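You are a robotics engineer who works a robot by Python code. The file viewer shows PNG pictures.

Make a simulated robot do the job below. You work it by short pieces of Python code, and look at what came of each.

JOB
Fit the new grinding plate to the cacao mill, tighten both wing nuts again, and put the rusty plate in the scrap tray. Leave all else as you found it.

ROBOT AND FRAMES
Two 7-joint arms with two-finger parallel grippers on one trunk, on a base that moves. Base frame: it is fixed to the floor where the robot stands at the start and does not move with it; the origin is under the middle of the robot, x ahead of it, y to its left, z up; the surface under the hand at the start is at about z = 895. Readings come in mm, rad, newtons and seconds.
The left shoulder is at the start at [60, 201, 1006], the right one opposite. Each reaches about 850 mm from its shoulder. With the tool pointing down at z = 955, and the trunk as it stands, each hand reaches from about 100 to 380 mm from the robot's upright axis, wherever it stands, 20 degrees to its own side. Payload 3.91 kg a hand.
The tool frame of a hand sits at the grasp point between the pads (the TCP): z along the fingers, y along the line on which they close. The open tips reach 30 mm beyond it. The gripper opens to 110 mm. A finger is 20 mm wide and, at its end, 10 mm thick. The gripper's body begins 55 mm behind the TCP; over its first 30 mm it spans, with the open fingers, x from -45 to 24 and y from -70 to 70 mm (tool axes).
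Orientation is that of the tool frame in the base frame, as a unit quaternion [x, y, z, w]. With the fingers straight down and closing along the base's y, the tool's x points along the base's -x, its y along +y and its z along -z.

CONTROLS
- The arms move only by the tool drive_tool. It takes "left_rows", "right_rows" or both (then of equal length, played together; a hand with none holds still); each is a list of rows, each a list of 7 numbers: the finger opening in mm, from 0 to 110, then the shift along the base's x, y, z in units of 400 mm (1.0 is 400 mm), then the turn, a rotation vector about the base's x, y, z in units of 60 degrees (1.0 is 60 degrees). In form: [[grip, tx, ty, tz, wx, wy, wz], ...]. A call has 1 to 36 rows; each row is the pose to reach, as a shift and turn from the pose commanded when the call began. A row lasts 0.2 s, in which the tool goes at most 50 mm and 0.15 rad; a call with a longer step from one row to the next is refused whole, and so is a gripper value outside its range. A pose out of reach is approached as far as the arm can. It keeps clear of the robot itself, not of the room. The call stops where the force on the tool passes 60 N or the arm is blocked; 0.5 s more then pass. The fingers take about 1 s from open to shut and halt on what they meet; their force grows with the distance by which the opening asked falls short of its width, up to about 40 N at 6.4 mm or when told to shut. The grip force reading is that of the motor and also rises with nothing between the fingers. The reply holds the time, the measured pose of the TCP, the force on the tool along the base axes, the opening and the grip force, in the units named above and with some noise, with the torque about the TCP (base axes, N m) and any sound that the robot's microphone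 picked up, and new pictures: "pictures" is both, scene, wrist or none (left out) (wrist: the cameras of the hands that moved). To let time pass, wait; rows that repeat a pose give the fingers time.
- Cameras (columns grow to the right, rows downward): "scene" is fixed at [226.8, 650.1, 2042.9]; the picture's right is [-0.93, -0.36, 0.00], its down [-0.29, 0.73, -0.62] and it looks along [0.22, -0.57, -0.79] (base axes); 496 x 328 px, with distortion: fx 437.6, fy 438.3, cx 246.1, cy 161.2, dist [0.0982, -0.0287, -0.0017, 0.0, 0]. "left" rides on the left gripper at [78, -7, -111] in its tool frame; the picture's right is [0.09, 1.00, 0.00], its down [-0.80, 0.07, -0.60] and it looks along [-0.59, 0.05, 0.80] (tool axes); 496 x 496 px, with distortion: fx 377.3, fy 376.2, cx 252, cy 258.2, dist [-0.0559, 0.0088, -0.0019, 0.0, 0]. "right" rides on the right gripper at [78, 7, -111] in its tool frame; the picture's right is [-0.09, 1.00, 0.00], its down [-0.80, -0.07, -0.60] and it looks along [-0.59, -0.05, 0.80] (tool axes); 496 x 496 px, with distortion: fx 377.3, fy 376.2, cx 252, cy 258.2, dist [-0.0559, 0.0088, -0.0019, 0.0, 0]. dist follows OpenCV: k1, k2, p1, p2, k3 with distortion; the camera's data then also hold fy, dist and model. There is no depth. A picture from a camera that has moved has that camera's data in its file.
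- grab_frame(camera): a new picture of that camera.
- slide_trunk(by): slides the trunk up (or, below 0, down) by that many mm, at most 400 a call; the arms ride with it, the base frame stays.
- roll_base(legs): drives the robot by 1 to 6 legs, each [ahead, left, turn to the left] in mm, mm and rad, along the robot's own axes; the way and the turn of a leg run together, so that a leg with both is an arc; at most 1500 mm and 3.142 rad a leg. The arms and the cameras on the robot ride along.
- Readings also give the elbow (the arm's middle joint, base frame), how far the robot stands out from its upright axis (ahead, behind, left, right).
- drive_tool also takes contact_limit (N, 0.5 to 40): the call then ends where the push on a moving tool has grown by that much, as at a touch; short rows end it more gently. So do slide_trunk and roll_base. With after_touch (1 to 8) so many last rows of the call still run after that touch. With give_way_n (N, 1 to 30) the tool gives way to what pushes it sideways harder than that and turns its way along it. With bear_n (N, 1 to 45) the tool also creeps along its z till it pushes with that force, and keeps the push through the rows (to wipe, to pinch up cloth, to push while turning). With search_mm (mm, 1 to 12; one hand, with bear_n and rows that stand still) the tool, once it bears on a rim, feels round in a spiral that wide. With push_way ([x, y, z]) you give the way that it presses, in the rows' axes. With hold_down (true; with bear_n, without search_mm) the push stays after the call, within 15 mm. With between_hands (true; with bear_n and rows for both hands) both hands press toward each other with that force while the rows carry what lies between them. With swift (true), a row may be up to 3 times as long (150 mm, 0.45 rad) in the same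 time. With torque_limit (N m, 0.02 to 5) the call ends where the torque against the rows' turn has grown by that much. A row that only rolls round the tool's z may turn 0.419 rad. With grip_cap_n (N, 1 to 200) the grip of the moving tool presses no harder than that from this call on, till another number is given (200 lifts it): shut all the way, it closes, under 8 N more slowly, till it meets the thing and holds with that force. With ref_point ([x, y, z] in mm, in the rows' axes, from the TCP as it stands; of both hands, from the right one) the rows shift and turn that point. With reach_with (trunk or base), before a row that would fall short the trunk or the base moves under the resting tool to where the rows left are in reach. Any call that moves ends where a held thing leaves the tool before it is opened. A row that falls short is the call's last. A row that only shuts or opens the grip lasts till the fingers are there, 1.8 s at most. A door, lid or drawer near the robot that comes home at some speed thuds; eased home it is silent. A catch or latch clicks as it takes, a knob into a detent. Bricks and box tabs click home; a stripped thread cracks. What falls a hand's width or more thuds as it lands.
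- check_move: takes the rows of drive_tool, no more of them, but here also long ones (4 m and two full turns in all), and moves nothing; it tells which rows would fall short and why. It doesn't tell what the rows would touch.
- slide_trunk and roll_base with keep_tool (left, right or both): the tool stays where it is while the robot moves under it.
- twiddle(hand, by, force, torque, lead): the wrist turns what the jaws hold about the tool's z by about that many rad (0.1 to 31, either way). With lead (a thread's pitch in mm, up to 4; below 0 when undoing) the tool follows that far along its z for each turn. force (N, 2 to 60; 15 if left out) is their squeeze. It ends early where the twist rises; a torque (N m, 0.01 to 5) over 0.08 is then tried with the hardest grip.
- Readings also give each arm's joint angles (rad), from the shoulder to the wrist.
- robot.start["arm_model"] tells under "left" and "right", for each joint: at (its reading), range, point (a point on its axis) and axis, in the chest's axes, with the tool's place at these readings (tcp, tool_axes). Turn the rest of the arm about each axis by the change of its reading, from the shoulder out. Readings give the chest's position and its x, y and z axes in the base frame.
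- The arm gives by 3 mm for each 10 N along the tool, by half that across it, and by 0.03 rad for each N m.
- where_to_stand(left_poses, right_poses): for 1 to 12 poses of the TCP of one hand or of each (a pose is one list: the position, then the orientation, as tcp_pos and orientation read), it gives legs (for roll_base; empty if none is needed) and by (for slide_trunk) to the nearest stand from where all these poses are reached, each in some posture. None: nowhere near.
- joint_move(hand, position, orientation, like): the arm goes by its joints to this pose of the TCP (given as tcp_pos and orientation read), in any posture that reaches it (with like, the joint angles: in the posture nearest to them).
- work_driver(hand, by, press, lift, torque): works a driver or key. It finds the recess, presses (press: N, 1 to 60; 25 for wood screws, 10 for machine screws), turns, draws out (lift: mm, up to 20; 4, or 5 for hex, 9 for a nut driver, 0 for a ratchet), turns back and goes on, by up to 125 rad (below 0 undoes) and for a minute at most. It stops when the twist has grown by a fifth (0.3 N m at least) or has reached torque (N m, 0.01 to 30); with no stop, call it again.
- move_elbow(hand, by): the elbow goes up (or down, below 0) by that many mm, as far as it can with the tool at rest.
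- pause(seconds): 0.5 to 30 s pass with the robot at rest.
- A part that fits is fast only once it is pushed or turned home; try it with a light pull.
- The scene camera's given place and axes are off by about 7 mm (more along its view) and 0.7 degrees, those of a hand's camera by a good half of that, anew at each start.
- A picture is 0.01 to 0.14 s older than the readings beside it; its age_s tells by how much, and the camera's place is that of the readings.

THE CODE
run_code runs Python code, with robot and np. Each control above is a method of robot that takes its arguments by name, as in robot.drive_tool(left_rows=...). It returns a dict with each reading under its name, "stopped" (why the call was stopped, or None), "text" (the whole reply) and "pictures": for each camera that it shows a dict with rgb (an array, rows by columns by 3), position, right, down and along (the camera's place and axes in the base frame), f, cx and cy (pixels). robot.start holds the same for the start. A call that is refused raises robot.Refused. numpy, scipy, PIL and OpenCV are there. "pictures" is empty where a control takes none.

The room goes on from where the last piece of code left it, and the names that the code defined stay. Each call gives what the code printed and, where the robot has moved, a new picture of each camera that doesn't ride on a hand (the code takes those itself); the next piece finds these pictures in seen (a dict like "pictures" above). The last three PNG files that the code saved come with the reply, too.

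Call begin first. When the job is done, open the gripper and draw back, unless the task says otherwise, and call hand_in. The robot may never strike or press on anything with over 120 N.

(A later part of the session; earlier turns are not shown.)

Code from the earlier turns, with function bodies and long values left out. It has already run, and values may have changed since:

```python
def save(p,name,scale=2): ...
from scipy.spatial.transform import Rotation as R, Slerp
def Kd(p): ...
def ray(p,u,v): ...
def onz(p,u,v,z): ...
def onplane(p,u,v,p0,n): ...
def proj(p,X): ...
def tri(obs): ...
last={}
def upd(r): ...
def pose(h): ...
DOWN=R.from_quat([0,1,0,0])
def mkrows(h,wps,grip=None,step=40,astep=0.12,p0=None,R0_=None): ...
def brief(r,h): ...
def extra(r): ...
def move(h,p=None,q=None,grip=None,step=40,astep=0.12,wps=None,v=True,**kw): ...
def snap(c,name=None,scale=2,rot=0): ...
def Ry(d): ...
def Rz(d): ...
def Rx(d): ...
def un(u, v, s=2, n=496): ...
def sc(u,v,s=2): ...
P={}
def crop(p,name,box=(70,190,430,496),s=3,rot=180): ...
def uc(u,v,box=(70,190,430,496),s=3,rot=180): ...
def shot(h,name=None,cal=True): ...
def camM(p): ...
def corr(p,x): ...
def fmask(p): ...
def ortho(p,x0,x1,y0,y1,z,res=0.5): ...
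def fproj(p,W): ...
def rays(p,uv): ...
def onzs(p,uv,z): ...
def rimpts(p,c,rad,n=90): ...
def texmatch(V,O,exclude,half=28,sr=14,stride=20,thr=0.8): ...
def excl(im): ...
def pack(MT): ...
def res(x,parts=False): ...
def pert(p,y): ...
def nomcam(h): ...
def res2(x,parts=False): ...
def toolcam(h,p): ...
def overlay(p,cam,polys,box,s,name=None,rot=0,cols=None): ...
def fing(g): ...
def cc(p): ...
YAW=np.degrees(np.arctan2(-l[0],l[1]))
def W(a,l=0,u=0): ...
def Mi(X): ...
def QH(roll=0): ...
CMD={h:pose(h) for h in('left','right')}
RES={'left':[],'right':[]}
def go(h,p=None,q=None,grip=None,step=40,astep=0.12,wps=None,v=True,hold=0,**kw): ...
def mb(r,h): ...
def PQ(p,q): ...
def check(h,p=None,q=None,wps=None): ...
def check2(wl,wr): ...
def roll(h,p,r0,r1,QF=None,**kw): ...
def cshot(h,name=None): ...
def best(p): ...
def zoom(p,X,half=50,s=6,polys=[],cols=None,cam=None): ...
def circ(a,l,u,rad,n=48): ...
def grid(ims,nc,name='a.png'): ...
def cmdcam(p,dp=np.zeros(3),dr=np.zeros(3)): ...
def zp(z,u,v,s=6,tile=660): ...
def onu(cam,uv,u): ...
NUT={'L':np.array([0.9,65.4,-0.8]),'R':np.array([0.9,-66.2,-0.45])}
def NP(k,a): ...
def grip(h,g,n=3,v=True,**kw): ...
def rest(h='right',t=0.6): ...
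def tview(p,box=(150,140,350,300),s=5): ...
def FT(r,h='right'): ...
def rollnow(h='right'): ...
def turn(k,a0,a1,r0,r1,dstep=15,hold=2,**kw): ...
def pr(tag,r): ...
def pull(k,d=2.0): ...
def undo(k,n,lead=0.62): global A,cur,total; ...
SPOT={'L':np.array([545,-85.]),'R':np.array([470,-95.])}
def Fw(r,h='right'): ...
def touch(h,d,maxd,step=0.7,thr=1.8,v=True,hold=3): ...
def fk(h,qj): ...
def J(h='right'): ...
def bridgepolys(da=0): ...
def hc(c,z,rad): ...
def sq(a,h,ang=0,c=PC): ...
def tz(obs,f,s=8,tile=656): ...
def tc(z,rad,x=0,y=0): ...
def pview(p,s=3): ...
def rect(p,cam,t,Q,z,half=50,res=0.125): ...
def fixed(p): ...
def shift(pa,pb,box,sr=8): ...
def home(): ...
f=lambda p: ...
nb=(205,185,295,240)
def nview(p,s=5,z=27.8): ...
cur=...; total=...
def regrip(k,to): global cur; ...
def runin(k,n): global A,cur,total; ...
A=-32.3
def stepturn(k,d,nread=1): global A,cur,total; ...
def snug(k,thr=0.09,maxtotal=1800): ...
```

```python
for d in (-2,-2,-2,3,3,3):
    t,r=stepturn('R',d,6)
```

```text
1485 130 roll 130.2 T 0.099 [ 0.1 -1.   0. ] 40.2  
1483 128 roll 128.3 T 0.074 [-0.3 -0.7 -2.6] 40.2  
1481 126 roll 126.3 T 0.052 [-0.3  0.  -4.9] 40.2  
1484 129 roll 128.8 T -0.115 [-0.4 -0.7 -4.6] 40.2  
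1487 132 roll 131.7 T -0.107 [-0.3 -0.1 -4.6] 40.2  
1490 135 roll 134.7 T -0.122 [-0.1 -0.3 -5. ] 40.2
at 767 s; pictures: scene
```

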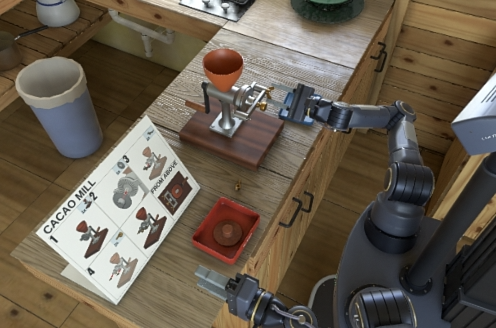

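```python
regrip('R',cur-180)
for i in range(24):
    t,r=stepturn('R',4,3)
    if t>0.28 or r['stopped']:break
grid([tview(cshot('right'),(170,120,330,260),5)],1)
```

```text
gripped a -29.2 roll -45.0 [0.1 0.9 0.3] [-0.04  0.02 -0.02] 40.2  
1494 -41 roll -41.1 T -0.153 [-0.4  1.3  0.4] 40.2  
1498 -37 roll -37.1 T -0.178 [0.2 1.3 0.1] 40.2  
1502 -33 roll -33.0 T -0.188 [0.2 0.7 0.4] 40.2  
1506 -29 roll -29.0 T -0.174 [0.4 0.3 1.6] 40.2  
1510 -25 roll -25.1 T -0.198 [0.3 0.5 2.9] 40.2  
1514 -21 roll -21.3 T -0.201 [0.9 0.2 1.9] 40.2  
1518 -17 roll -17.5 T -0.212 [0.9 1.2 2.4] 40.2  
1522 -13 roll -13.3 T -0.188 [1.  0.3 1.8] 40.2  
1526 -9 roll -9.3 T -0.209 [0.9 0.6 2.5] 40.2  
1530 -5 roll -5.2 T -0.263 [0.9 0.6 1.8] 40.2  
1534 -1 roll -1.4 T -0.221 [1.2 1.  1.5] 40.2  
1538 3 roll 2.6 T -0.213 [0.5 1.4 0.2] 40.3  
1542 7 roll 6.7 T -0.243 [0.6 0.3 1.1] 40.3  
1546 11 roll 10.7 T -0.226 [0.6 0.9 0.5] 39.8  
1550 15 roll 14.7 T -0.188 [ 1.3 -0.6  0.3] 39.9  
1554 19 roll 18.8 T -0.113 [ 0.7 -1.5 -0.3] 39.3  
1558 23 roll 22.6 T -0.045 [-1.5 -1.1  0.4] 38.7  
1562 27 roll 27.3 T 0.092 [0.1 1.2 0.2] 37.7  
1566 31 roll 31.1 T 0.166 [0.6 0.7 0.1] 36.9  
1570 35 roll 35.2 T 0.017 [-0.9  4.6 -0.5] 29.8 stopped in row 3 (right hand): the held thing left the tool; the commanded pose is now the measured one [('stopped in row 3 (right hand)', 'the held thing left the tool; the commanded pose is now the measured one')]
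at 807 s; pictures: scene, a.png
```

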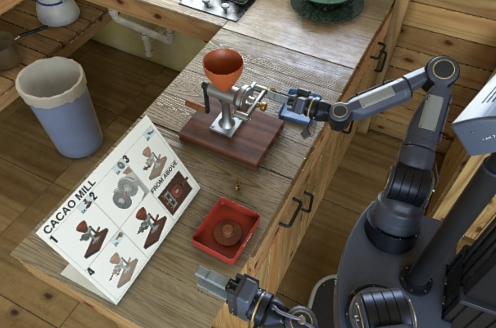

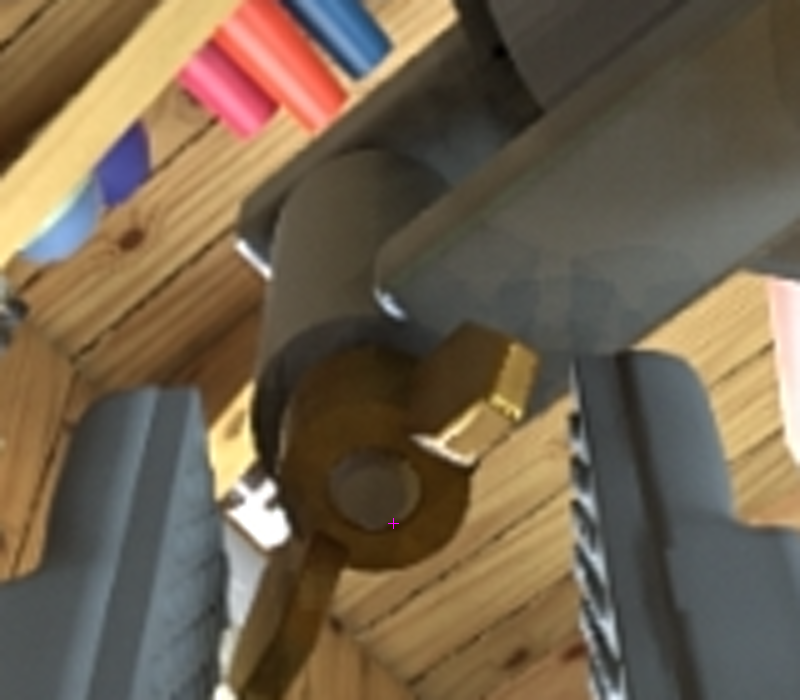

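```python
r=grip('right',54,3);J()
A=-28.2
r=go('right',NP('R',A),QH(-5),hold=3);cur=-5
p=cshot('right')
grid([nview(p,6)],1)
```

```text
right W [ 504.6 -338.8 1084. ] M [-29.8 -64.2  -2. ] cmdM [-29.7 -64.1  -1.6] rot [-0.3  0.5 35.2] Fm [-0.   0.2  0.1] Tm [0.01 0.01 0.06] gap 53.9 gf 0.1 stop None
right [1.566, 0.744, 1.637, 2.264, 0.178, -0.803, -0.614] [62.5, -501.4, 1161.8]
right W [ 505.1 -341.1 1086.1] M [-29.  -66.4   0.1] cmdM [-28.2 -66.6  -0.7] rot [-0.6 -0.2 -5.2] Fm [-0.2  0.   0.3] Tm [-0.03 -0.01  0.03] gap 53.9 gf 0.1 stop None
at 811 s; pictures: scene, a.png
```

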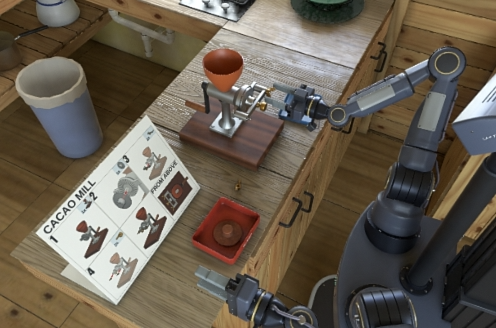

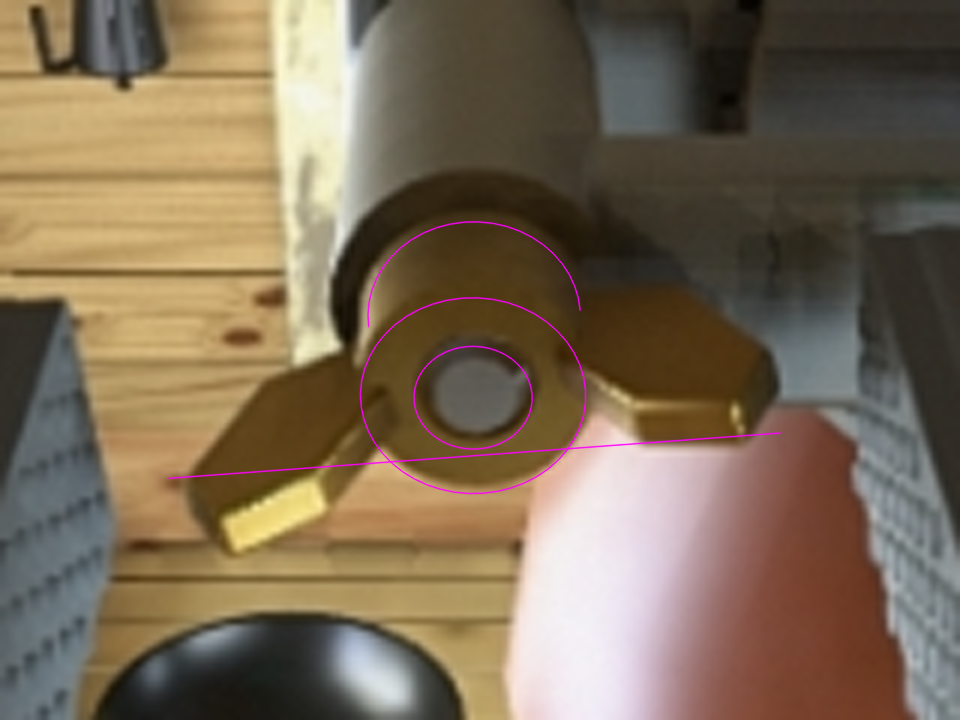

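```python
CMD['right']=(CMD['right'][0]+Rz(YAW).apply([-0.5,0,0.4]),CMD['right'][1])
cur=-12.5;total=1522.5
r=go('right',NP('R',A),QH(cur),hold=2,v=False)
r=grip('right',30,3)
p0=cshot('right')
for i in range(3):
    t,r=stepturn('R',2,5)
    if t>0.195 or r['stopped'] or r['right_finger_gap']<39.9:break
p1=cshot('right')
r=grip('right',54,3)
p2=cshot('right','Rtight')
grid([nview(x,4) for x in(p0,p1,p2)],3)
```

```text
right W [ 505.3 -342.1 1084.5] M [-28.7 -67.4  -1.5] cmdM [-28.2 -66.6  -0.7] rot [ -0.6   0.1 -12.5] Fm [-0.   1.1 -0.2] Tm [-0.01  0.02  0.01] gap 40.2 gf 40.1 stop None
1524.5 -10.5 roll -10.9 T -0.163 [0.6 0.9 1. ] 40.2  
1526.5 -8.5 roll -8.8 T -0.171 [1.  0.6 2.6] 40.2  
1528.5 -6.5 roll -6.8 T -0.178 [0.9 0.4 1.8] 40.2  
right W [ 505.1 -342.4 1083.8] M [-28.8 -67.7  -2.2] cmdM [-28.2 -66.6  -0.7] rot [-0.4 -0.  -6.8] Fm [ 0.3 -0.1  0.9] Tm [-0.05  0.   -0.01] gap 54.5 gf 0.1 stop None
at 824 s; pictures: scene, a.png
```

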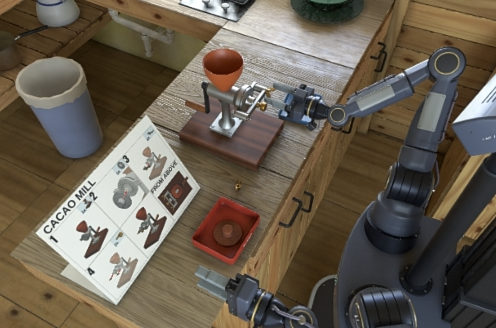

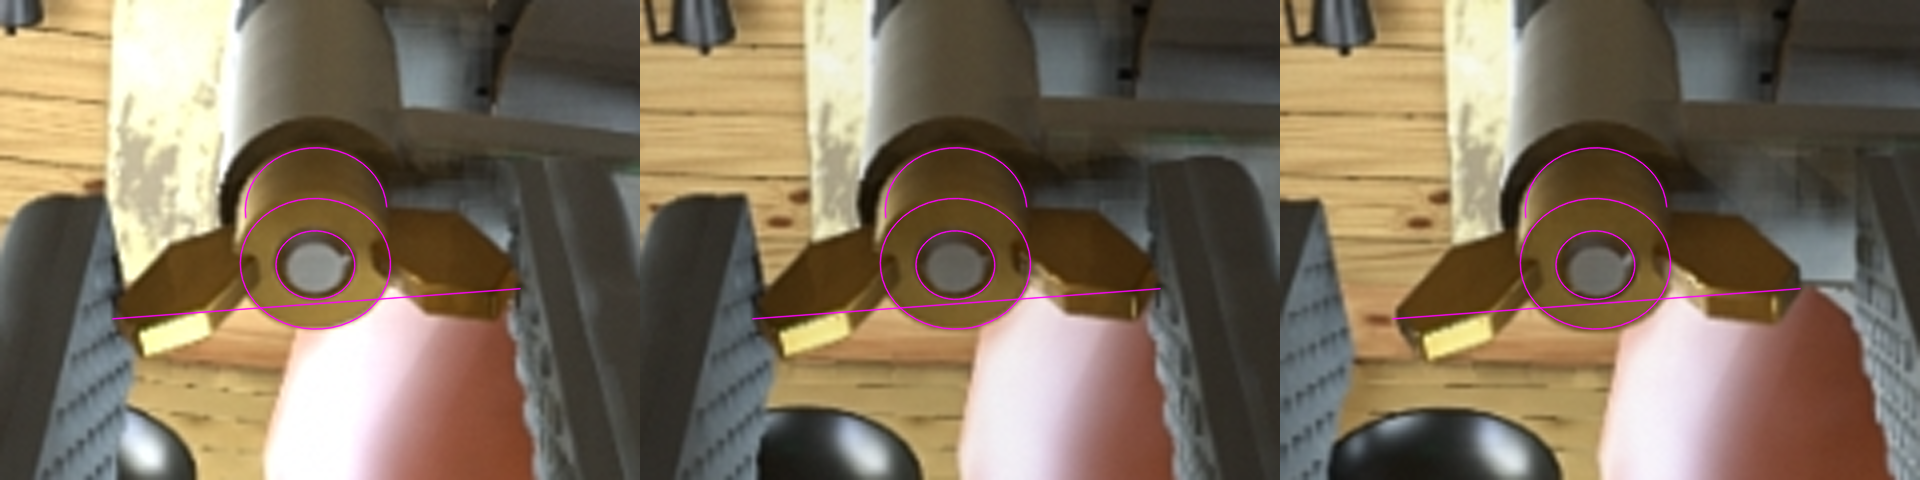

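```python
r=grip('right',30,3);g0=r['right_finger_gap']
for i in range(4):
    t,r=stepturn('R',2,4)
    if t>0.235 or r['stopped'] or r['right_finger_gap']<g0-0.25:break
p1=cshot('right')
r=grip('right',54,3)
p2=cshot('right','Rtight')
grid([nview(x,5) for x in(p1,p2)],2)
```

```text
right W [ 505.5 -341.2 1085.9] M [-28.6 -66.5  -0.1] cmdM [-28.2 -66.6  -0.7] rot [ 0.2  0.  -6.7] Fm [-0.2  0.7  0.5] Tm [-0.02 -0.02  0.05] gap 40.5 gf 40.4 stop None
1530.5 -4.5 roll -4.8 T -0.210 [ 0.   0.8 -0. ] 40.5  
1532.5 -2.5 roll -2.8 T -0.211 [0.6 1.4 0.1] 40.5  
1534.5 -0.5 roll -0.8 T -0.189 [ 0.3  1.3 -0.1] 40.5  
1536.5 1.5 roll 1.4 T -0.210 [ 0.3  1.4 -0.1] 40.5  
right W [ 505.4 -341.6 1086.3] M [-28.6 -66.9   0.3] cmdM [-28.2 -66.6  -0.7] rot [-0.2 -0.1  1.5] Fm [ 0.3  0.7 -0.7] Tm [-0.    0.03 -0.01] gap 54.3 gf 0.2 stop None
at 836 s; pictures: scene, a.png
```

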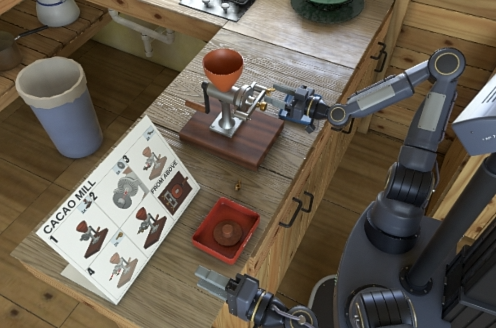

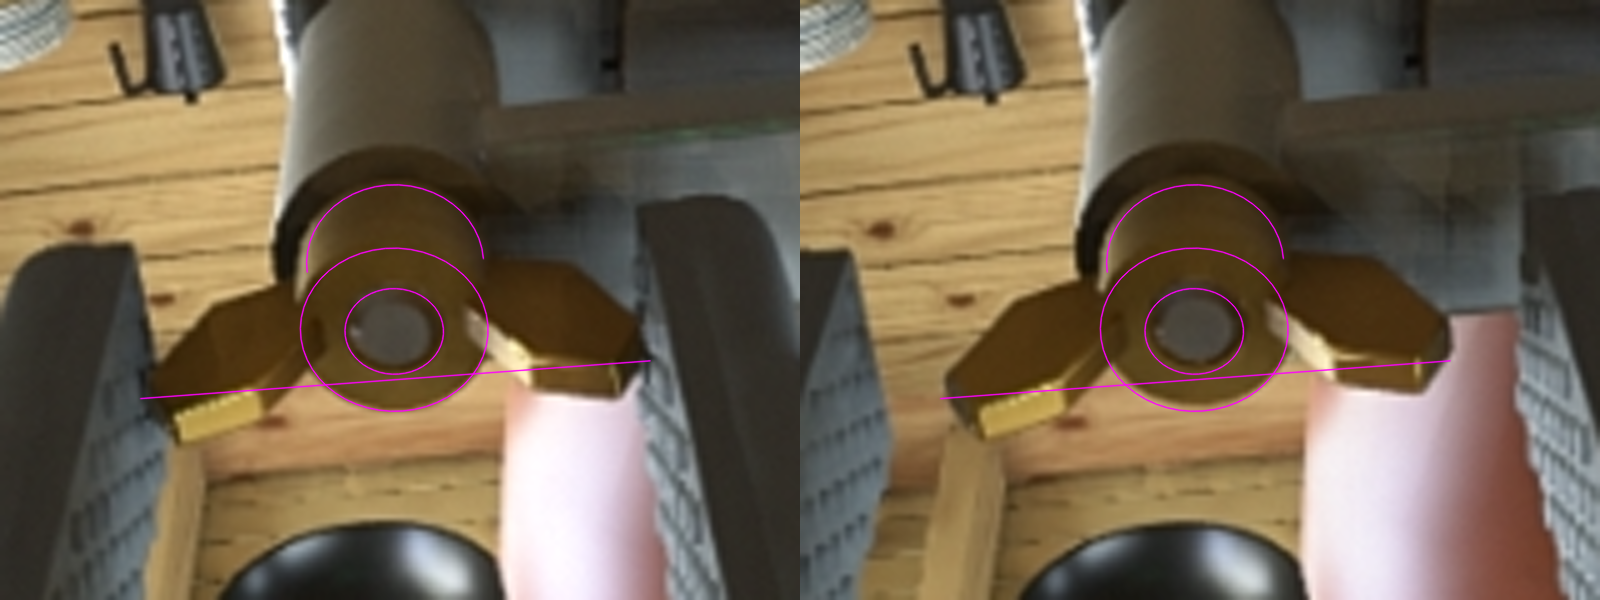

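```python
r=go('right',NP('R',-60),None,step=10,v=False)
r=go('right',NP('R',-100),QH(0),step=20,v=False);J()
check('right',[390,-310,1270],Ry(-70)*DOWN)
r=go('right',[390,-310,1270],Ry(-70)*DOWN,step=30,astep=0.08);J()
j0=np.array(last['right_joint angles']);j1=np.array([-0.1,-0.35,0.1,1.6,-0.4,1.0,0])
sw=np.array([fk('right',j0+(j1-j0)*t)[0][7] for t in np.linspace(0,1,9)]);print(sw.round())
```

```text
right [1.99, 0.525, 1.862, 2.468, 0.002, -0.78, -0.85] [-9.7, -446.5, 1230.5]
2 right hand would fall short: row 2 (row 2: joint 3 at its end (1 is at the shoulder); short by 56.0 mm and 0.105 rad; another posture of the arm reaches the last pose; with reach_with the robot looks for a place from which the rows are in reach)
CMD reset; off by [ 13.4  -6.3 -54.5]
right W [ 403.4 -316.3 1215.5] M [-132.9  -54.   129.5] cmdM [-132.9  -54.   129.5] rot [-5.  14.5 -0.8] Fm [ 0.5 -0.3  0. ] Tm [ 0.   -0.01  0.03] gap 54.3 gf 0.0 stop None
  * right hand out of reach, approached as far as the arm can row 6 (row 6: joint 3 at its end (1 is at the shoulder); short by 28.0 mm and 0.052 rad)
right [1.7, 0.881, 2.562, 2.122, 1.482, -1.143, -2.29] [27.3, -517.1, 1121.2]
[[ 402. -315. 1217.]
 [ 474. -247. 1232.]
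 [ 516. -171. 1240.]
 [ 530. -101. 1238.]
 [ 526.  -57. 1231.]
 [ 512.  -54. 1228.]
 [ 492.  -95. 1240.]
 [ 458. -179. 1268.]
 [ 399. -295. 1293.]]
at 840 s; pictures: scene
```

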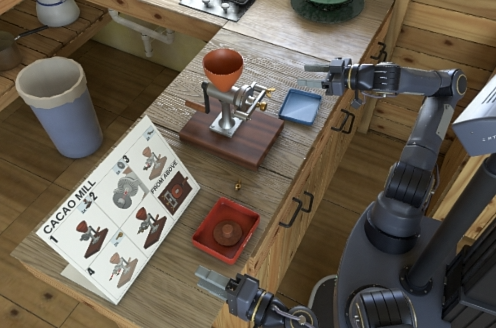

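```python
r=upd(robot.slide_trunk(by=120));print(r['stopped'],r['chest position'],r['right_tcp_pos'],r['left_tcp_pos'])
try:
    home()
except robot.Refused as e: print('refused',e)
```

```text
None [0.5, 0.7, 1127.7] [405.0, -317.7, 1335.9] [440.5, 329.3, 1281.6]
right W [ 399.6 -294.9 1415.5] M [-139.3  -33.2  329.5] cmdM [-139.6  -32.7  329. ] rot [-8.5 35.6 -6.9] Fm [-0.7 -1.1 -0.4] Tm [ 0.01 -0.01 -0.02] gap 54.3 gf 0.0 stop None
right [-0.059, -0.356, 0.133, 1.597, -0.384, 1.005, -0.01] [-60.5, -313.4, 1421.5]
at 847 s; pictures: scene
```

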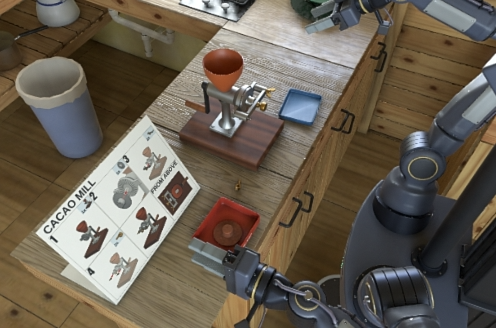

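```python
r=upd(robot.slide_trunk(by=-120));print(r['stopped'],r['chest position'])
r=upd(robot.pause(seconds=0.6))
CMD['left']=pose('left');CMD['right']=pose('right');RES['right']=[]
r=go('right',[400,-250,1150],Ry(-15)*DOWN,hold=1,v=False);J()
r=go('right',[470,-120,1060],DOWN,hold=1,v=False);J()
r=go('right',[*SPOT['L'],1010],DOWN,step=25,hold=2,v=False);J()
r=go('right',[*SPOT['L'],985],DOWN,step=25,hold=2,v=False)
r=go('right',[*SPOT['L'],960],DOWN,step=10,hold=2,v=False)
m=np.mean(RES['right'],0);print(np.array(RES['right']),m)
CMD['right']=(CMD['right'][0]+m[:3],R.from_rotvec(m[3:]*.001)*CMD['right'][1]);RES['right']=[]
r=go('right',[*SPOT['L'],945],DOWN,step=5,hold=1,v=False)
r=go('right',[*SPOT['L'],934.3],DOWN,step=4,hold=3,contact_limit=4)
p=cshot('right');grid([nview(P['Ldown_open']),nview(p)],2)
print(shift(P['Ldown_open'],p,nb),shift(P['Rdown_open'],p,nb))
```

```text
None [0.7, -0.5, 1007.0]
right [-0.028, -0.051, 0.208, 1.628, -0.393, 1.384, 0.236] [44.2, -317.2, 1323.5]
right [-0.192, 0.45, 0.276, 1.438, -0.44, 1.438, 0.546] [207.8, -278.3, 1302.4]
right [-0.223, 0.724, 0.239, 1.189, -0.485, 1.414, 0.536] [280.5, -243.8, 1260.2]
[[ 1.     1.2   -0.6   -1.2   -3.039 -6.211]
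 [ 1.6    2.6   -2.7    0.    -6.     2.   ]
 [ 0.7    0.9   -2.4   -2.    -2.    -0.   ]
 [ 0.6    0.3   -2.1   -2.    -2.    -2.   ]
 [ 1.     0.4   -1.7   -2.    -2.    -0.   ]] [ 0.98   1.08  -1.9   -1.44  -3.008 -1.242]
right W [545.5 -84.8 934.7] M [ -19.6  192.9 -151.3] cmdM [ -20.1  192.6 -151.7] rot [-5.3 89.8 -5.5] Fm [ 0.   0.  -0.1] Tm [-0.    0.02 -0.01] gap 54.3 gf 0.1 stop None
(array([-2. ,  0.5]), 0.97) (array([ 0.25, -2.  ]), 0.9)
at 860 s; pictures: scene, a.png
```

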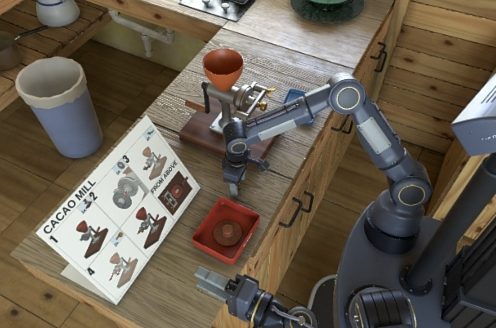

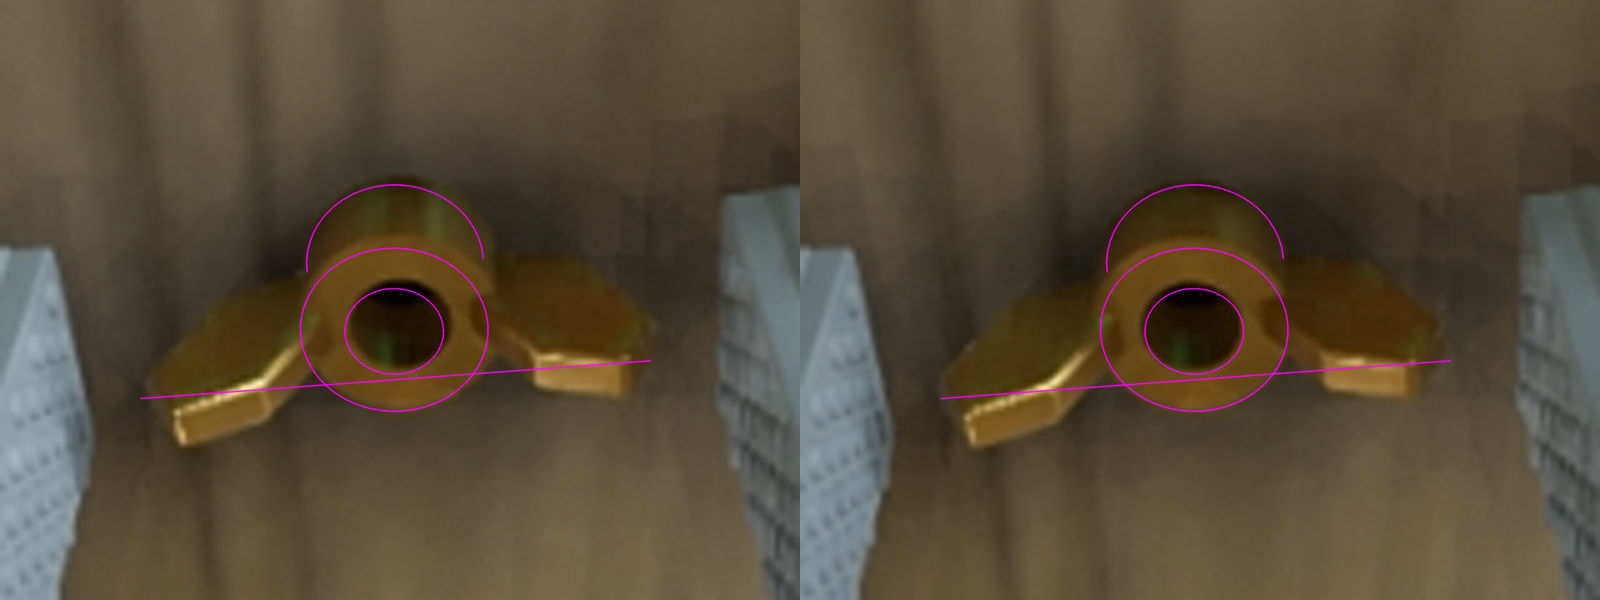

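```python
G=SPOT['L']+[-0.5,-0.2]
r=go('right',[*G,934.3],DOWN,hold=2,v=False)
r=grip('right',30,3,grip_cap_n=8)
r=grip('right',30,3,grip_cap_n=200)
r=go('right',[*G,945],DOWN,step=4,hold=1,v=False)
r=go('right',[*G,1000],DOWN,step=20,hold=1)
p2=cshot('right','Lpick')
r=go('right',[430,-140,1080],Ry(-10)*DOWN,v=False);J()
r=go('right',[390,-220,1150],Ry(-30)*DOWN,v=False);J()
r=go('right',NP('L',-110),QH(0),step=25,astep=0.12,v=False);J()
r=go('right',NP('L',-85),QH(0),step=15,v=False)
r=roll('right',NP('L',-85),0,-95,hold=2);J();print(r["right joints allow a turn about the tool's z of"])
p=cshot('right','Lon2')
print({k:shift(P['Loff2'],p,b) for k,b in {'stud':(236,146,262,172),'sleeve':(225,120,275,176)}.items()})
grid([tview(x,(170,100,330,260),5) for x in(P['Loff2'],p)],2)
```

```text
right W [545.4 -85.  935.1] M [ -19.7  192.7 -150.9] cmdM [ -20.6  192.4 -151.7] rot [-5.4 90.3 -5.4] Fm [0.  0.1 0. ] Tm [-0.01  0.03  0.02] gap 41.3 gf 7.4 stop None
right W [543.4 -84.8 934.2] M [ -21.7  192.6 -151.8] cmdM [ -20.6  192.4 -151.7] rot [-5.7 89.9 -5.3] Fm [-0.2  0.2 -0.3] Tm [-0.03 -0.02  0.03] gap 40.5 gf 36.6 stop None
right W [544.  -86.2 999.3] M [-21.  191.3 -86.7] cmdM [-20.6 192.4 -86. ] rot [-5.7 89.9 -5.3] Fm [ 0.1 -0.5  0.3] Tm [-0.01  0.02 -0.01] gap 40.5 gf 37.4 stop None
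right [-0.218, 0.209, 0.246, 1.672, -0.459, 1.292, 0.56] [128.4, -303.7, 1322.2]
right [-0.159, -0.199, 0.182, 1.84, -0.475, 1.126, 0.375] [-5.7, -325.2, 1316.5]
right [0.208, 0.096, 0.503, 2.538, -2.702, 1.15, 2.543] [92.9, -323.6, 1324.5]
right W [ 465.4 -203.5 1085.9] M [-84.9  65.4  -0.1] cmdM [-85.   65.6  -0.5] rot [  0.    0.  -94.9] Fm [-0.2 -0.3 -0.5] Tm [0.05 0.02 0.02] gap 40.5 gf 36.9 stop None
right [0.077, 0.15, 0.332, 2.466, -2.742, 1.134, 0.894] [109.9, -319.6, 1319.4]
[2.094, -3.84]
{'stud': (array([ 3.5, -1. ]), 0.97), 'sleeve': (array([ 3.75, -1.  ]), 0.94)}
at 876 s; pictures: scene, a.png
```

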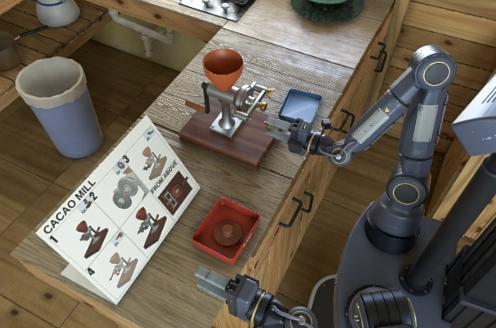

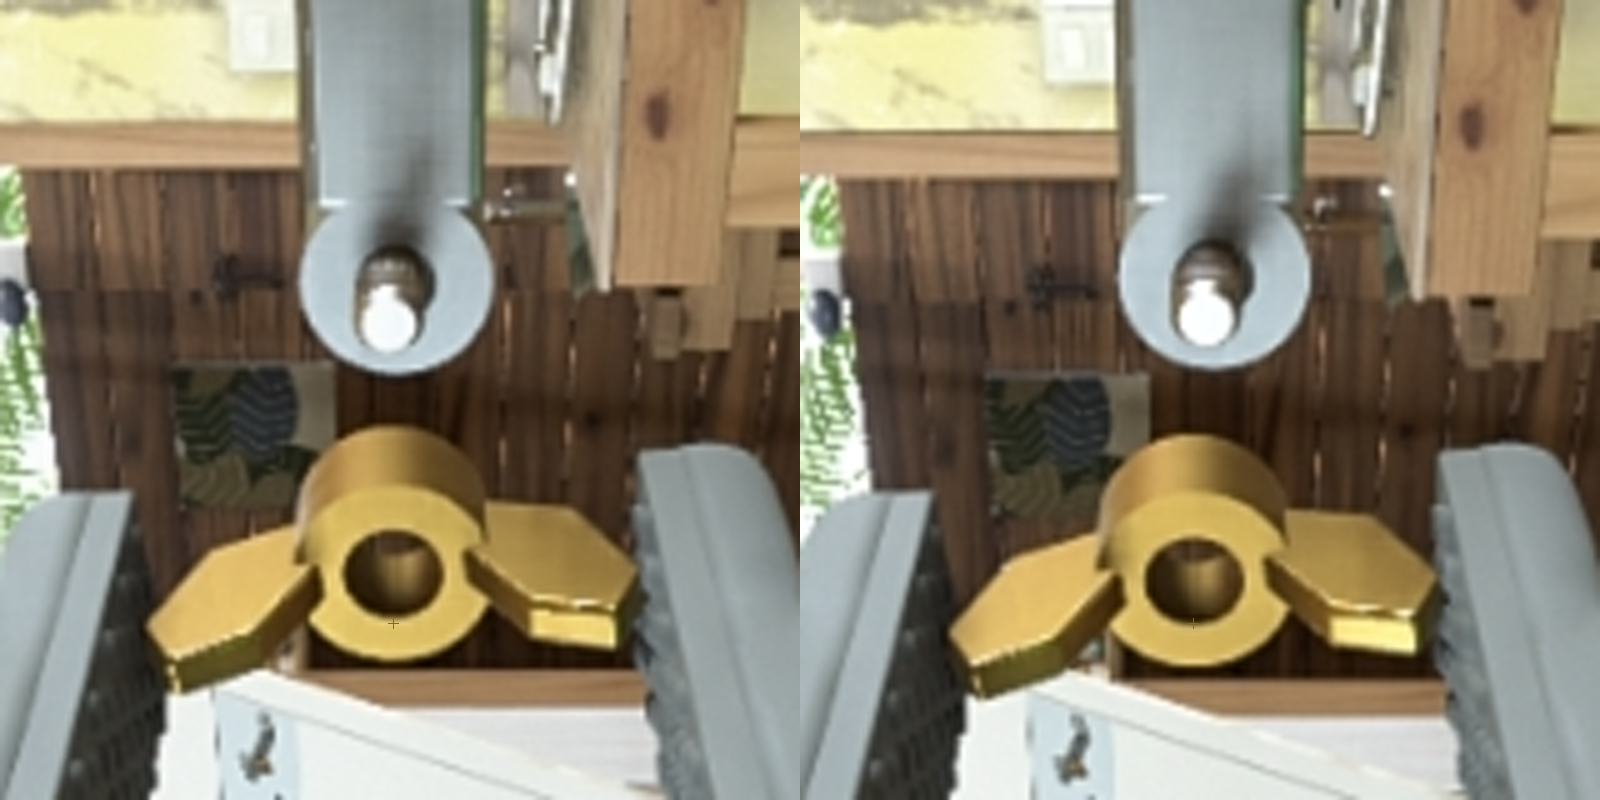

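```python
NUT['L']=np.array([0.9,65.6,-0.5])+[0,-0.5,-1.3]
r=go('right',NP('L',-46),None,step=8,hold=3);F0,_=FT(r);J()
p0=cshot('right');print({k:shift(P['Loff1'],p0,b) for k,b in {'sleeve':(222,160,276,184),'nut':(225,190,275,235)}.items()})
grid([tview(x,(170,120,330,260),5) for x in(P['Loff1'],p0)],2)
check('right',wps=[(NP('L',-33),QH(-95)),(NP('L',-33),QH(-180)),(NP('L',-33),QH(-240)),(NP('L',-33),QH(-120)),(NP('L',-33),QH(15))])
```

```text
right W [ 504.3 -208.5 1084.1] M [-45.7  65.1  -1.9] cmdM [-46.   65.1  -1.8] rot [  0.   -0.1 -94.9] Fm [ 0.  -0.  -0.3] Tm [-0.02  0.01  0.  ] gap 40.5 gf 37.1 stop None
right [0.103, 0.236, 0.307, 2.347, -2.798, 1.094, 0.89] [139.5, -322.3, 1313.0]
{'sleeve': (array([ 2.  , -0.75]), 0.94), 'nut': (array([0.25, 1.25]), 0.95)}
20 every row is in reach
at 878 s; pictures: scene, a.png
```

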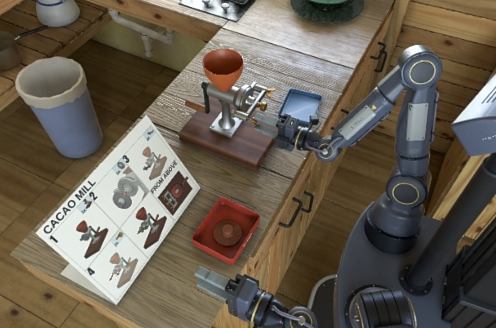

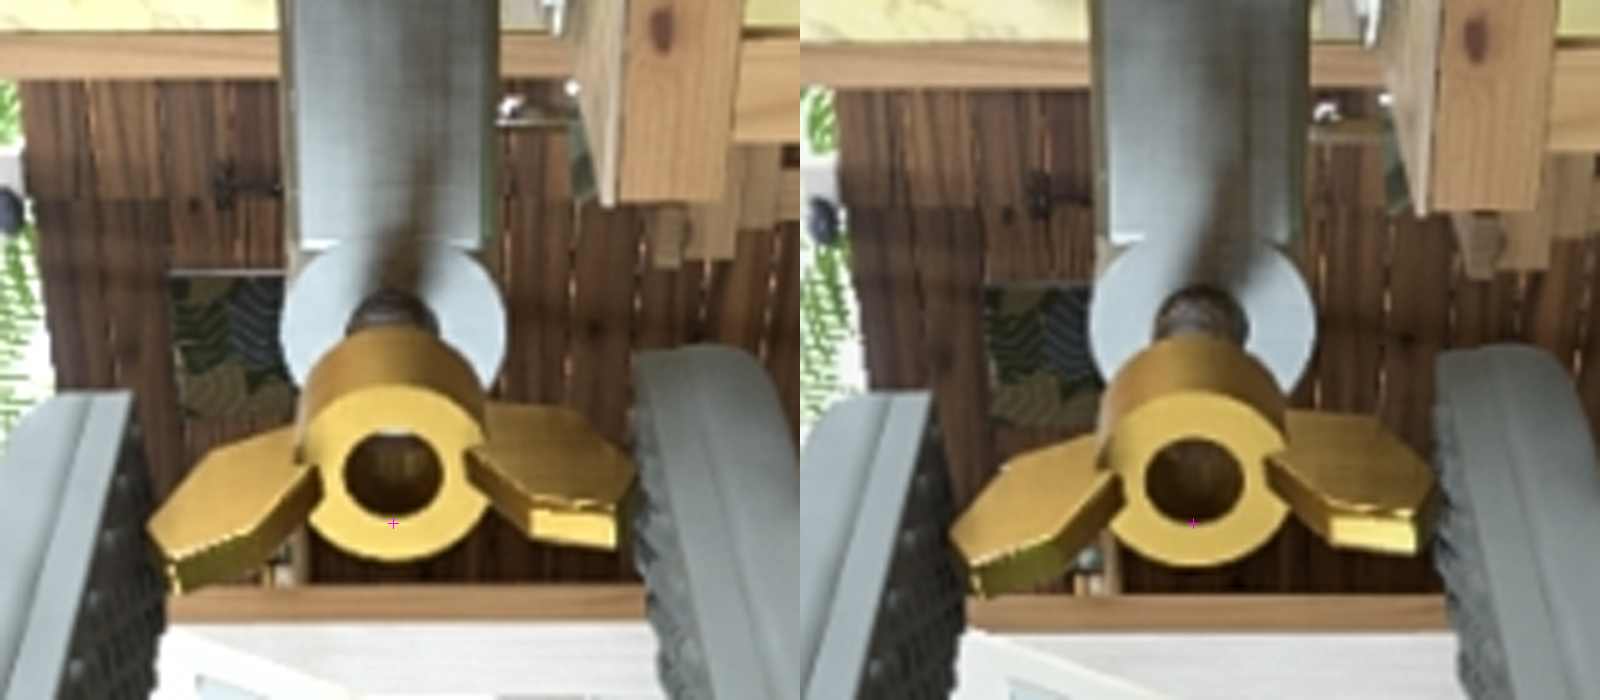

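```python
NUT['L']+=[0,-0.6,-0.45]
r=go('right',NP('L',-44),None,step=2,hold=3,v=False);F0,_=FT(r)
for a in (-41,-39.5,-38,-36.5,-35,-34,-33,-32,-31):
    r=go('right',NP('L',a),None,step=1.5,hold=3,v=False);F,Tq=pr(a,r);A=a
    if abs((F-F0)[0])>3.5 or np.linalg.norm(F-F0)>6 or r['stopped']:break
p0=cshot('right');p1=p0
if A>=-34:
    cur=-95;total=0
    for r1 in (-55,-20,15):
        d=(r1-cur)/360*1.25
        r=turn('L',A,A+d,cur,r1,dstep=9,hold=3);total+=r1-cur;A+=d;cur=r1;F,Tq=pr('turned %d A=%.2f'%(total,A),r)
        if abs(Tq[0])>0.12 or np.linalg.norm(F)>10:break
    print(pull('L',4))
    r=go('right',NP('L',A-1),None,hold=2,v=False);A-=1;pr('back',r);J()
    p1=cshot('right')
grid([tview(x,(170,120,330,260),4) for x in(p0,p1)],2)
```

```text
-41 a -41.4 roll -94.9 [ 0.1 -0.3 -0.4] [-0.01  0.01 -0.01] 40.5  
-39.5 a -39.0 roll -94.8 [-0.8 -0.2  0.6] [ 0.03 -0.03 -0.06] 40.5  
-38 a -37.4 roll -94.9 [-0.2 -0.1 -0.1] [0.01 0.01 0.01] 40.5  
-36.5 a -35.4 roll -94.9 [ 0.1 -0.  -0.3] [-0.03 -0.02  0.05] 40.5  
-35 a -35.8 roll -94.9 [-0.4  0.3  0.5] [ 0.02 -0.01  0.01] 40.5  
-34 a -33.4 roll -94.8 [-0.2  0.5  2. ] [ 0.    0.   -0.01] 40.5  
-33 a -33.4 roll -94.8 [-0.1  0.9  2.6] [ 0.01 -0.03 -0.02] 40.5  
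-32 a -33.3 roll -94.8 [-2.7  0.2  1.5] [-0.01  0.01 -0.02] 40.5  
-31 a -33.3 roll -94.8 [-4.9 -0.6  1.6] [ 0.01 -0.01  0.01] 40.5  
turned 40 A=-30.86 a -33.3 roll -55.1 [-4.7 -0.8  1.2] [-0.03 -0.05 -0.03] 40.5  
turned 75 A=-30.74 a -33.1 roll -19.9 [-4.8 -0.8  2.4] [-0.06 -0.01  0.02] 40.5  
turned 110 A=-30.62 a -33.0 roll 14.8 [-5.7  1.1  1.6] [-0.01  0.02 -0.09] 40.5  
  pull a -33.0 roll 14.9 [1.9 1.1 2.2] [-0.04 -0.03 -0.04] 40.5  
(np.float64(7.20971016019216), np.float64(-5.357182873632094), np.float64(1.8525272865600664))
back a -33.0 roll 14.9 [-2.3  0.8  2.6] [-0.02 -0.05 -0.01] 40.5  
right [0.387, 0.3, 0.614, 2.306, -2.8, 1.107, 2.704] [152.1, -349.2, 1299.4]
at 896 s; pictures: scene, a.png
```

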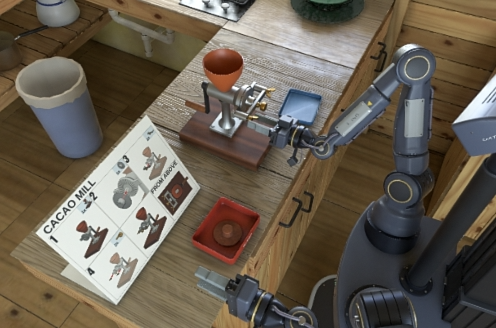

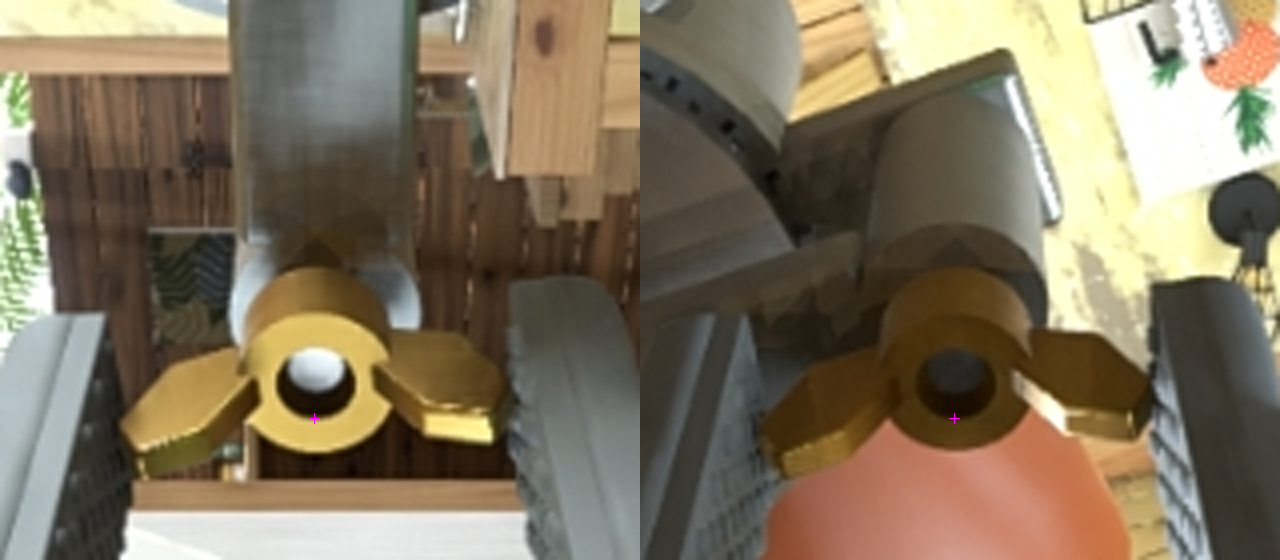

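```python
d=pull('L',4.5);print(d)
A=-32.5
r=go('right',NP('L',A),None,hold=2,v=False);pr('back',r)
if d[2]>4:
    NUT['L']+=[0,0.1,0.3]
    runin('L',6);J()
```

```text
pull a -33.0 roll 14.9 [8.2 1.5 2.5] [-0.06 -0.05  0.01] 40.5  
(np.float64(11.13332610718648), np.float64(-2.9656822201335937), np.float64(8.167643887052886))
back a -33.0 roll 14.9 [-0.1  1.8  2.4] [-0.03 -0.03 -0.01] 40.5  
gripped a -32.2 roll -164.9 [-0.2 -0.5 -0.2] [-0.02  0.02 -0.03] 40.2  
turned 290 A=-31.88 a -31.8 roll 15.2 [0.3 0.3 2.2] [-0.04 -0.14  0.04] 40.2  
gripped a -32.7 roll -165.0 [-0.2  0.2  0.4] [ 0.01  0.05 -0.06] 40.4  
turned 470 A=-31.25 a -31.6 roll 15.4 [-0.8  2.   3.3] [ 0.   -0.02  0.03] 40.4  
gripped a -31.1 roll -164.7 [0.2 1.4 0.7] [-0.07 -0.04  0.07] 40.3  
turned 650 A=-30.62 a -30.0 roll 14.9 [1.2 2.6 3.7] [-0.04 -0.   -0.01] 40.3  
gripped a -30.3 roll -165.0 [-0.1  0.6  0.1] [-0.02  0.01  0.  ] 40.1  
turned 830 A=-30.00 a -29.5 roll 15.2 [1.3 2.7 3.1] [-0.02 -0.11 -0.01] 40.1  
gripped a -30.1 roll -164.8 [-0.3  0.3  1. ] [-0.02  0.02 -0.09] 40.5  
turned 1010 A=-29.38 a -30.1 roll 15.0 [-1.   2.   2.3] [ 0.04 -0.05 -0.01] 40.5  
gripped a -28.8 roll -164.9 [0.2 0.1 0.3] [-0.02  0.01 -0.01] 40.2  
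turned 1190 A=-28.75 a -29.5 roll 15.3 [-0.4  1.6  2.9] [-0.02 -0.1   0.  ] 40.2  
right [0.375, 0.298, 0.595, 2.293, -2.803, 1.093, 2.714] [149.8, -345.1, 1299.0]
at 954 s; pictures: scene, a.png
```

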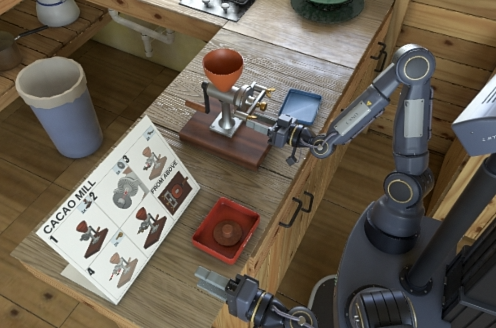

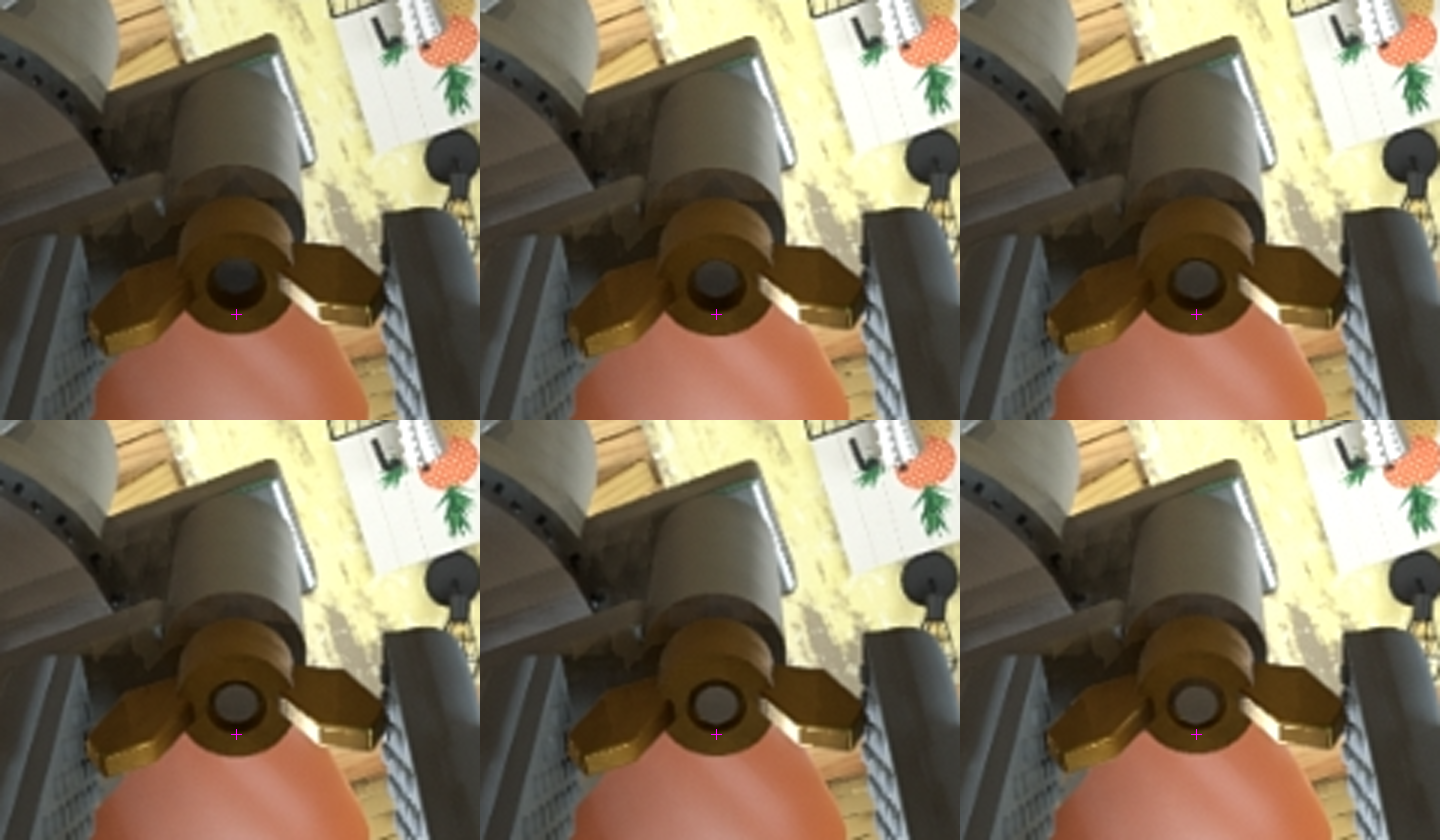

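```python
NUT['L']+=[0,0.15,0.2]
runin('L',1)
regrip('L',cur-180);g0=last['right_finger_gap']
ts=[]
while total<1536 and cur<15:
    t,r=stepturn('L',10 if total<1480 else 4,3);ts.append(t)
    if t>0.235 or np.mean(ts[-3:])>0.205 or r['stopped'] or r['right_finger_gap']<g0-0.25:break
p1=cshot('right')
grid([nview(p1,5)],1)
```

```text
gripped a -28.4 roll -164.9 [-0.1  0.2  0.1] [ 0.   -0.01  0.02] 40.4  
turned 1370 A=-28.12 a -27.7 roll 15.2 [-1.2  1.7  1.9] [ 0.04 -0.09  0.03] 40.4  
gripped a -28.6 roll -165.1 [ 0.  -0.1  0.1] [-0.01 -0.    0.04] 40.4  
1380 -155 roll -155.1 T 0.003 [-0.9  1.5  0.9] 40.4  
1390 -145 roll -145.0 T 0.012 [-0.9  2.   2.3] 40.4  
1400 -135 roll -134.9 T -0.003 [-1.1  2.1  2.2] 40.4  
1410 -125 roll -125.3 T -0.003 [-1.1  2.   2. ] 40.4  
1420 -115 roll -115.1 T -0.031 [-0.8  1.4  2. ] 40.4  
1430 -105 roll -105.0 T -0.042 [-1.   2.6  2.4] 40.4  
1440 -95 roll -95.2 T -0.081 [-1.3  2.1  2.1] 40.4  
1450 -85 roll -84.8 T -0.087 [-0.4  1.7  3.2] 40.4  
1460 -75 roll -74.6 T -0.089 [-1.2  2.2  2.7] 40.4  
1470 -65 roll -65.4 T -0.117 [-0.9  2.2  2.7] 40.4  
1480 -55 roll -55.2 T -0.145 [-0.7  2.5  3.4] 40.4  
1484 -51 roll -50.9 T -0.175 [0.9 3.3 2.1] 40.4  
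1488 -47 roll -47.2 T -0.157 [-0.5  2.5  1.9] 40.4  
1492 -43 roll -43.2 T -0.183 [-0.8  2.7  2.5] 40.4  
1496 -39 roll -39.1 T -0.165 [-0.7  2.2  2. ] 40.4  
1500 -35 roll -34.9 T -0.165 [-0.8  2.5  2. ] 40.4  
1504 -31 roll -31.0 T -0.196 [-0.4  2.8  2.2] 40.4  
1508 -27 roll -27.4 T -0.186 [-0.2  2.4  2.4] 40.4  
1512 -23 roll -23.3 T -0.178 [-0.6  2.2  2.1] 40.4  
1516 -19 roll -19.3 T -0.199 [-0.8  2.7  2.4] 40.4  
1520 -15 roll -15.2 T -0.216 [-0.6  1.9  1.8] 40.4  
1524 -11 roll -11.2 T -0.198 [-0.9  2.6  1.8] 40.4  
1528 -7 roll -7.3 T -0.221 [-0.8  2.8  2. ] 40.4
at 1008 s; pictures: scene, a.png
```

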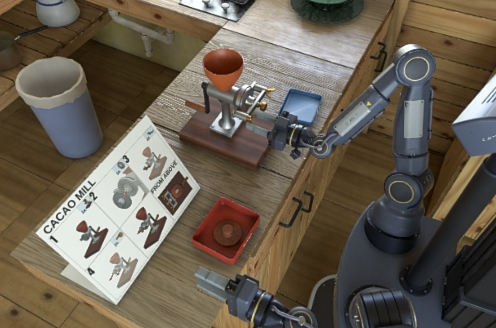

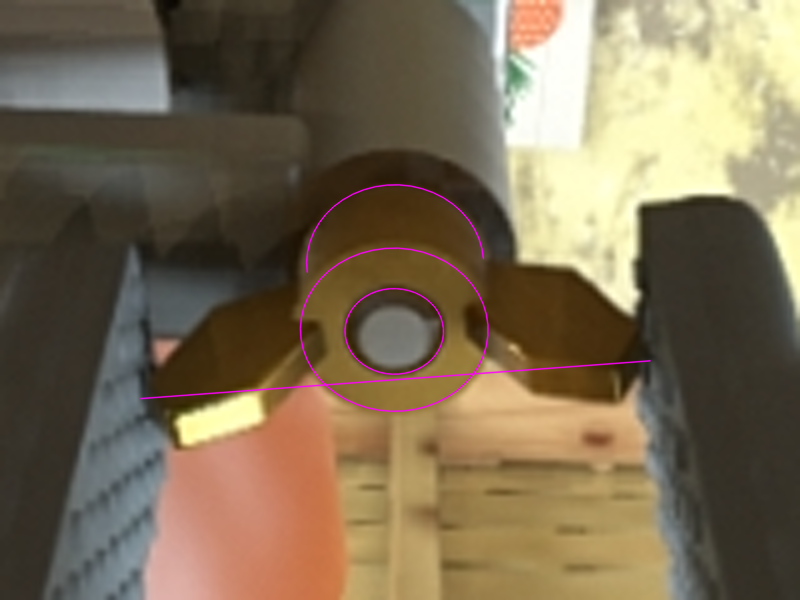

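```python
for i in range(2):
    t,r=stepturn('L',3,3)
    if t>0.24 or r['stopped'] or r['right_finger_gap']<g0-0.25:break
r=grip('right',54,3)
p2=cshot('right','Ltight');grid([nview(p2,4)],1,'c.png')
r=go('right',NP('L',-60),None,step=10,v=False)
r=go('right',NP('L',-105),QH(0),step=20,v=False);J()
check('right',wps=[([428,-250,1190],Ry(-50)*DOWN),([450,-270,1200],Ry(-40)*DOWN),([545,-281,1200],Rz(-7)*DOWN)])
```

```text
1531 -4 roll -4.2 T -0.202 [-0.1  0.7  2. ] 40.4  
1534 -1 roll -1.2 T -0.270 [ 0.3 -0.6  1.6] 40.4  
right W [ 521.6 -210.1 1084.2] M [-28.3  65.6  -1.8] cmdM [-27.6  64.8  -1.8] rot [-0.2 -0.2 -0.9] Fm [-0.  -0.2 -0.7] Tm [0.01 0.01 0.01] gap 54.6 gf 0.0 stop None
right [0.307, 0.12, 0.597, 2.529, -2.712, 1.168, 2.527] [99.4, -330.7, 1317.6]
5 every row is in reach
at 1016 s; pictures: scene, c.png
```

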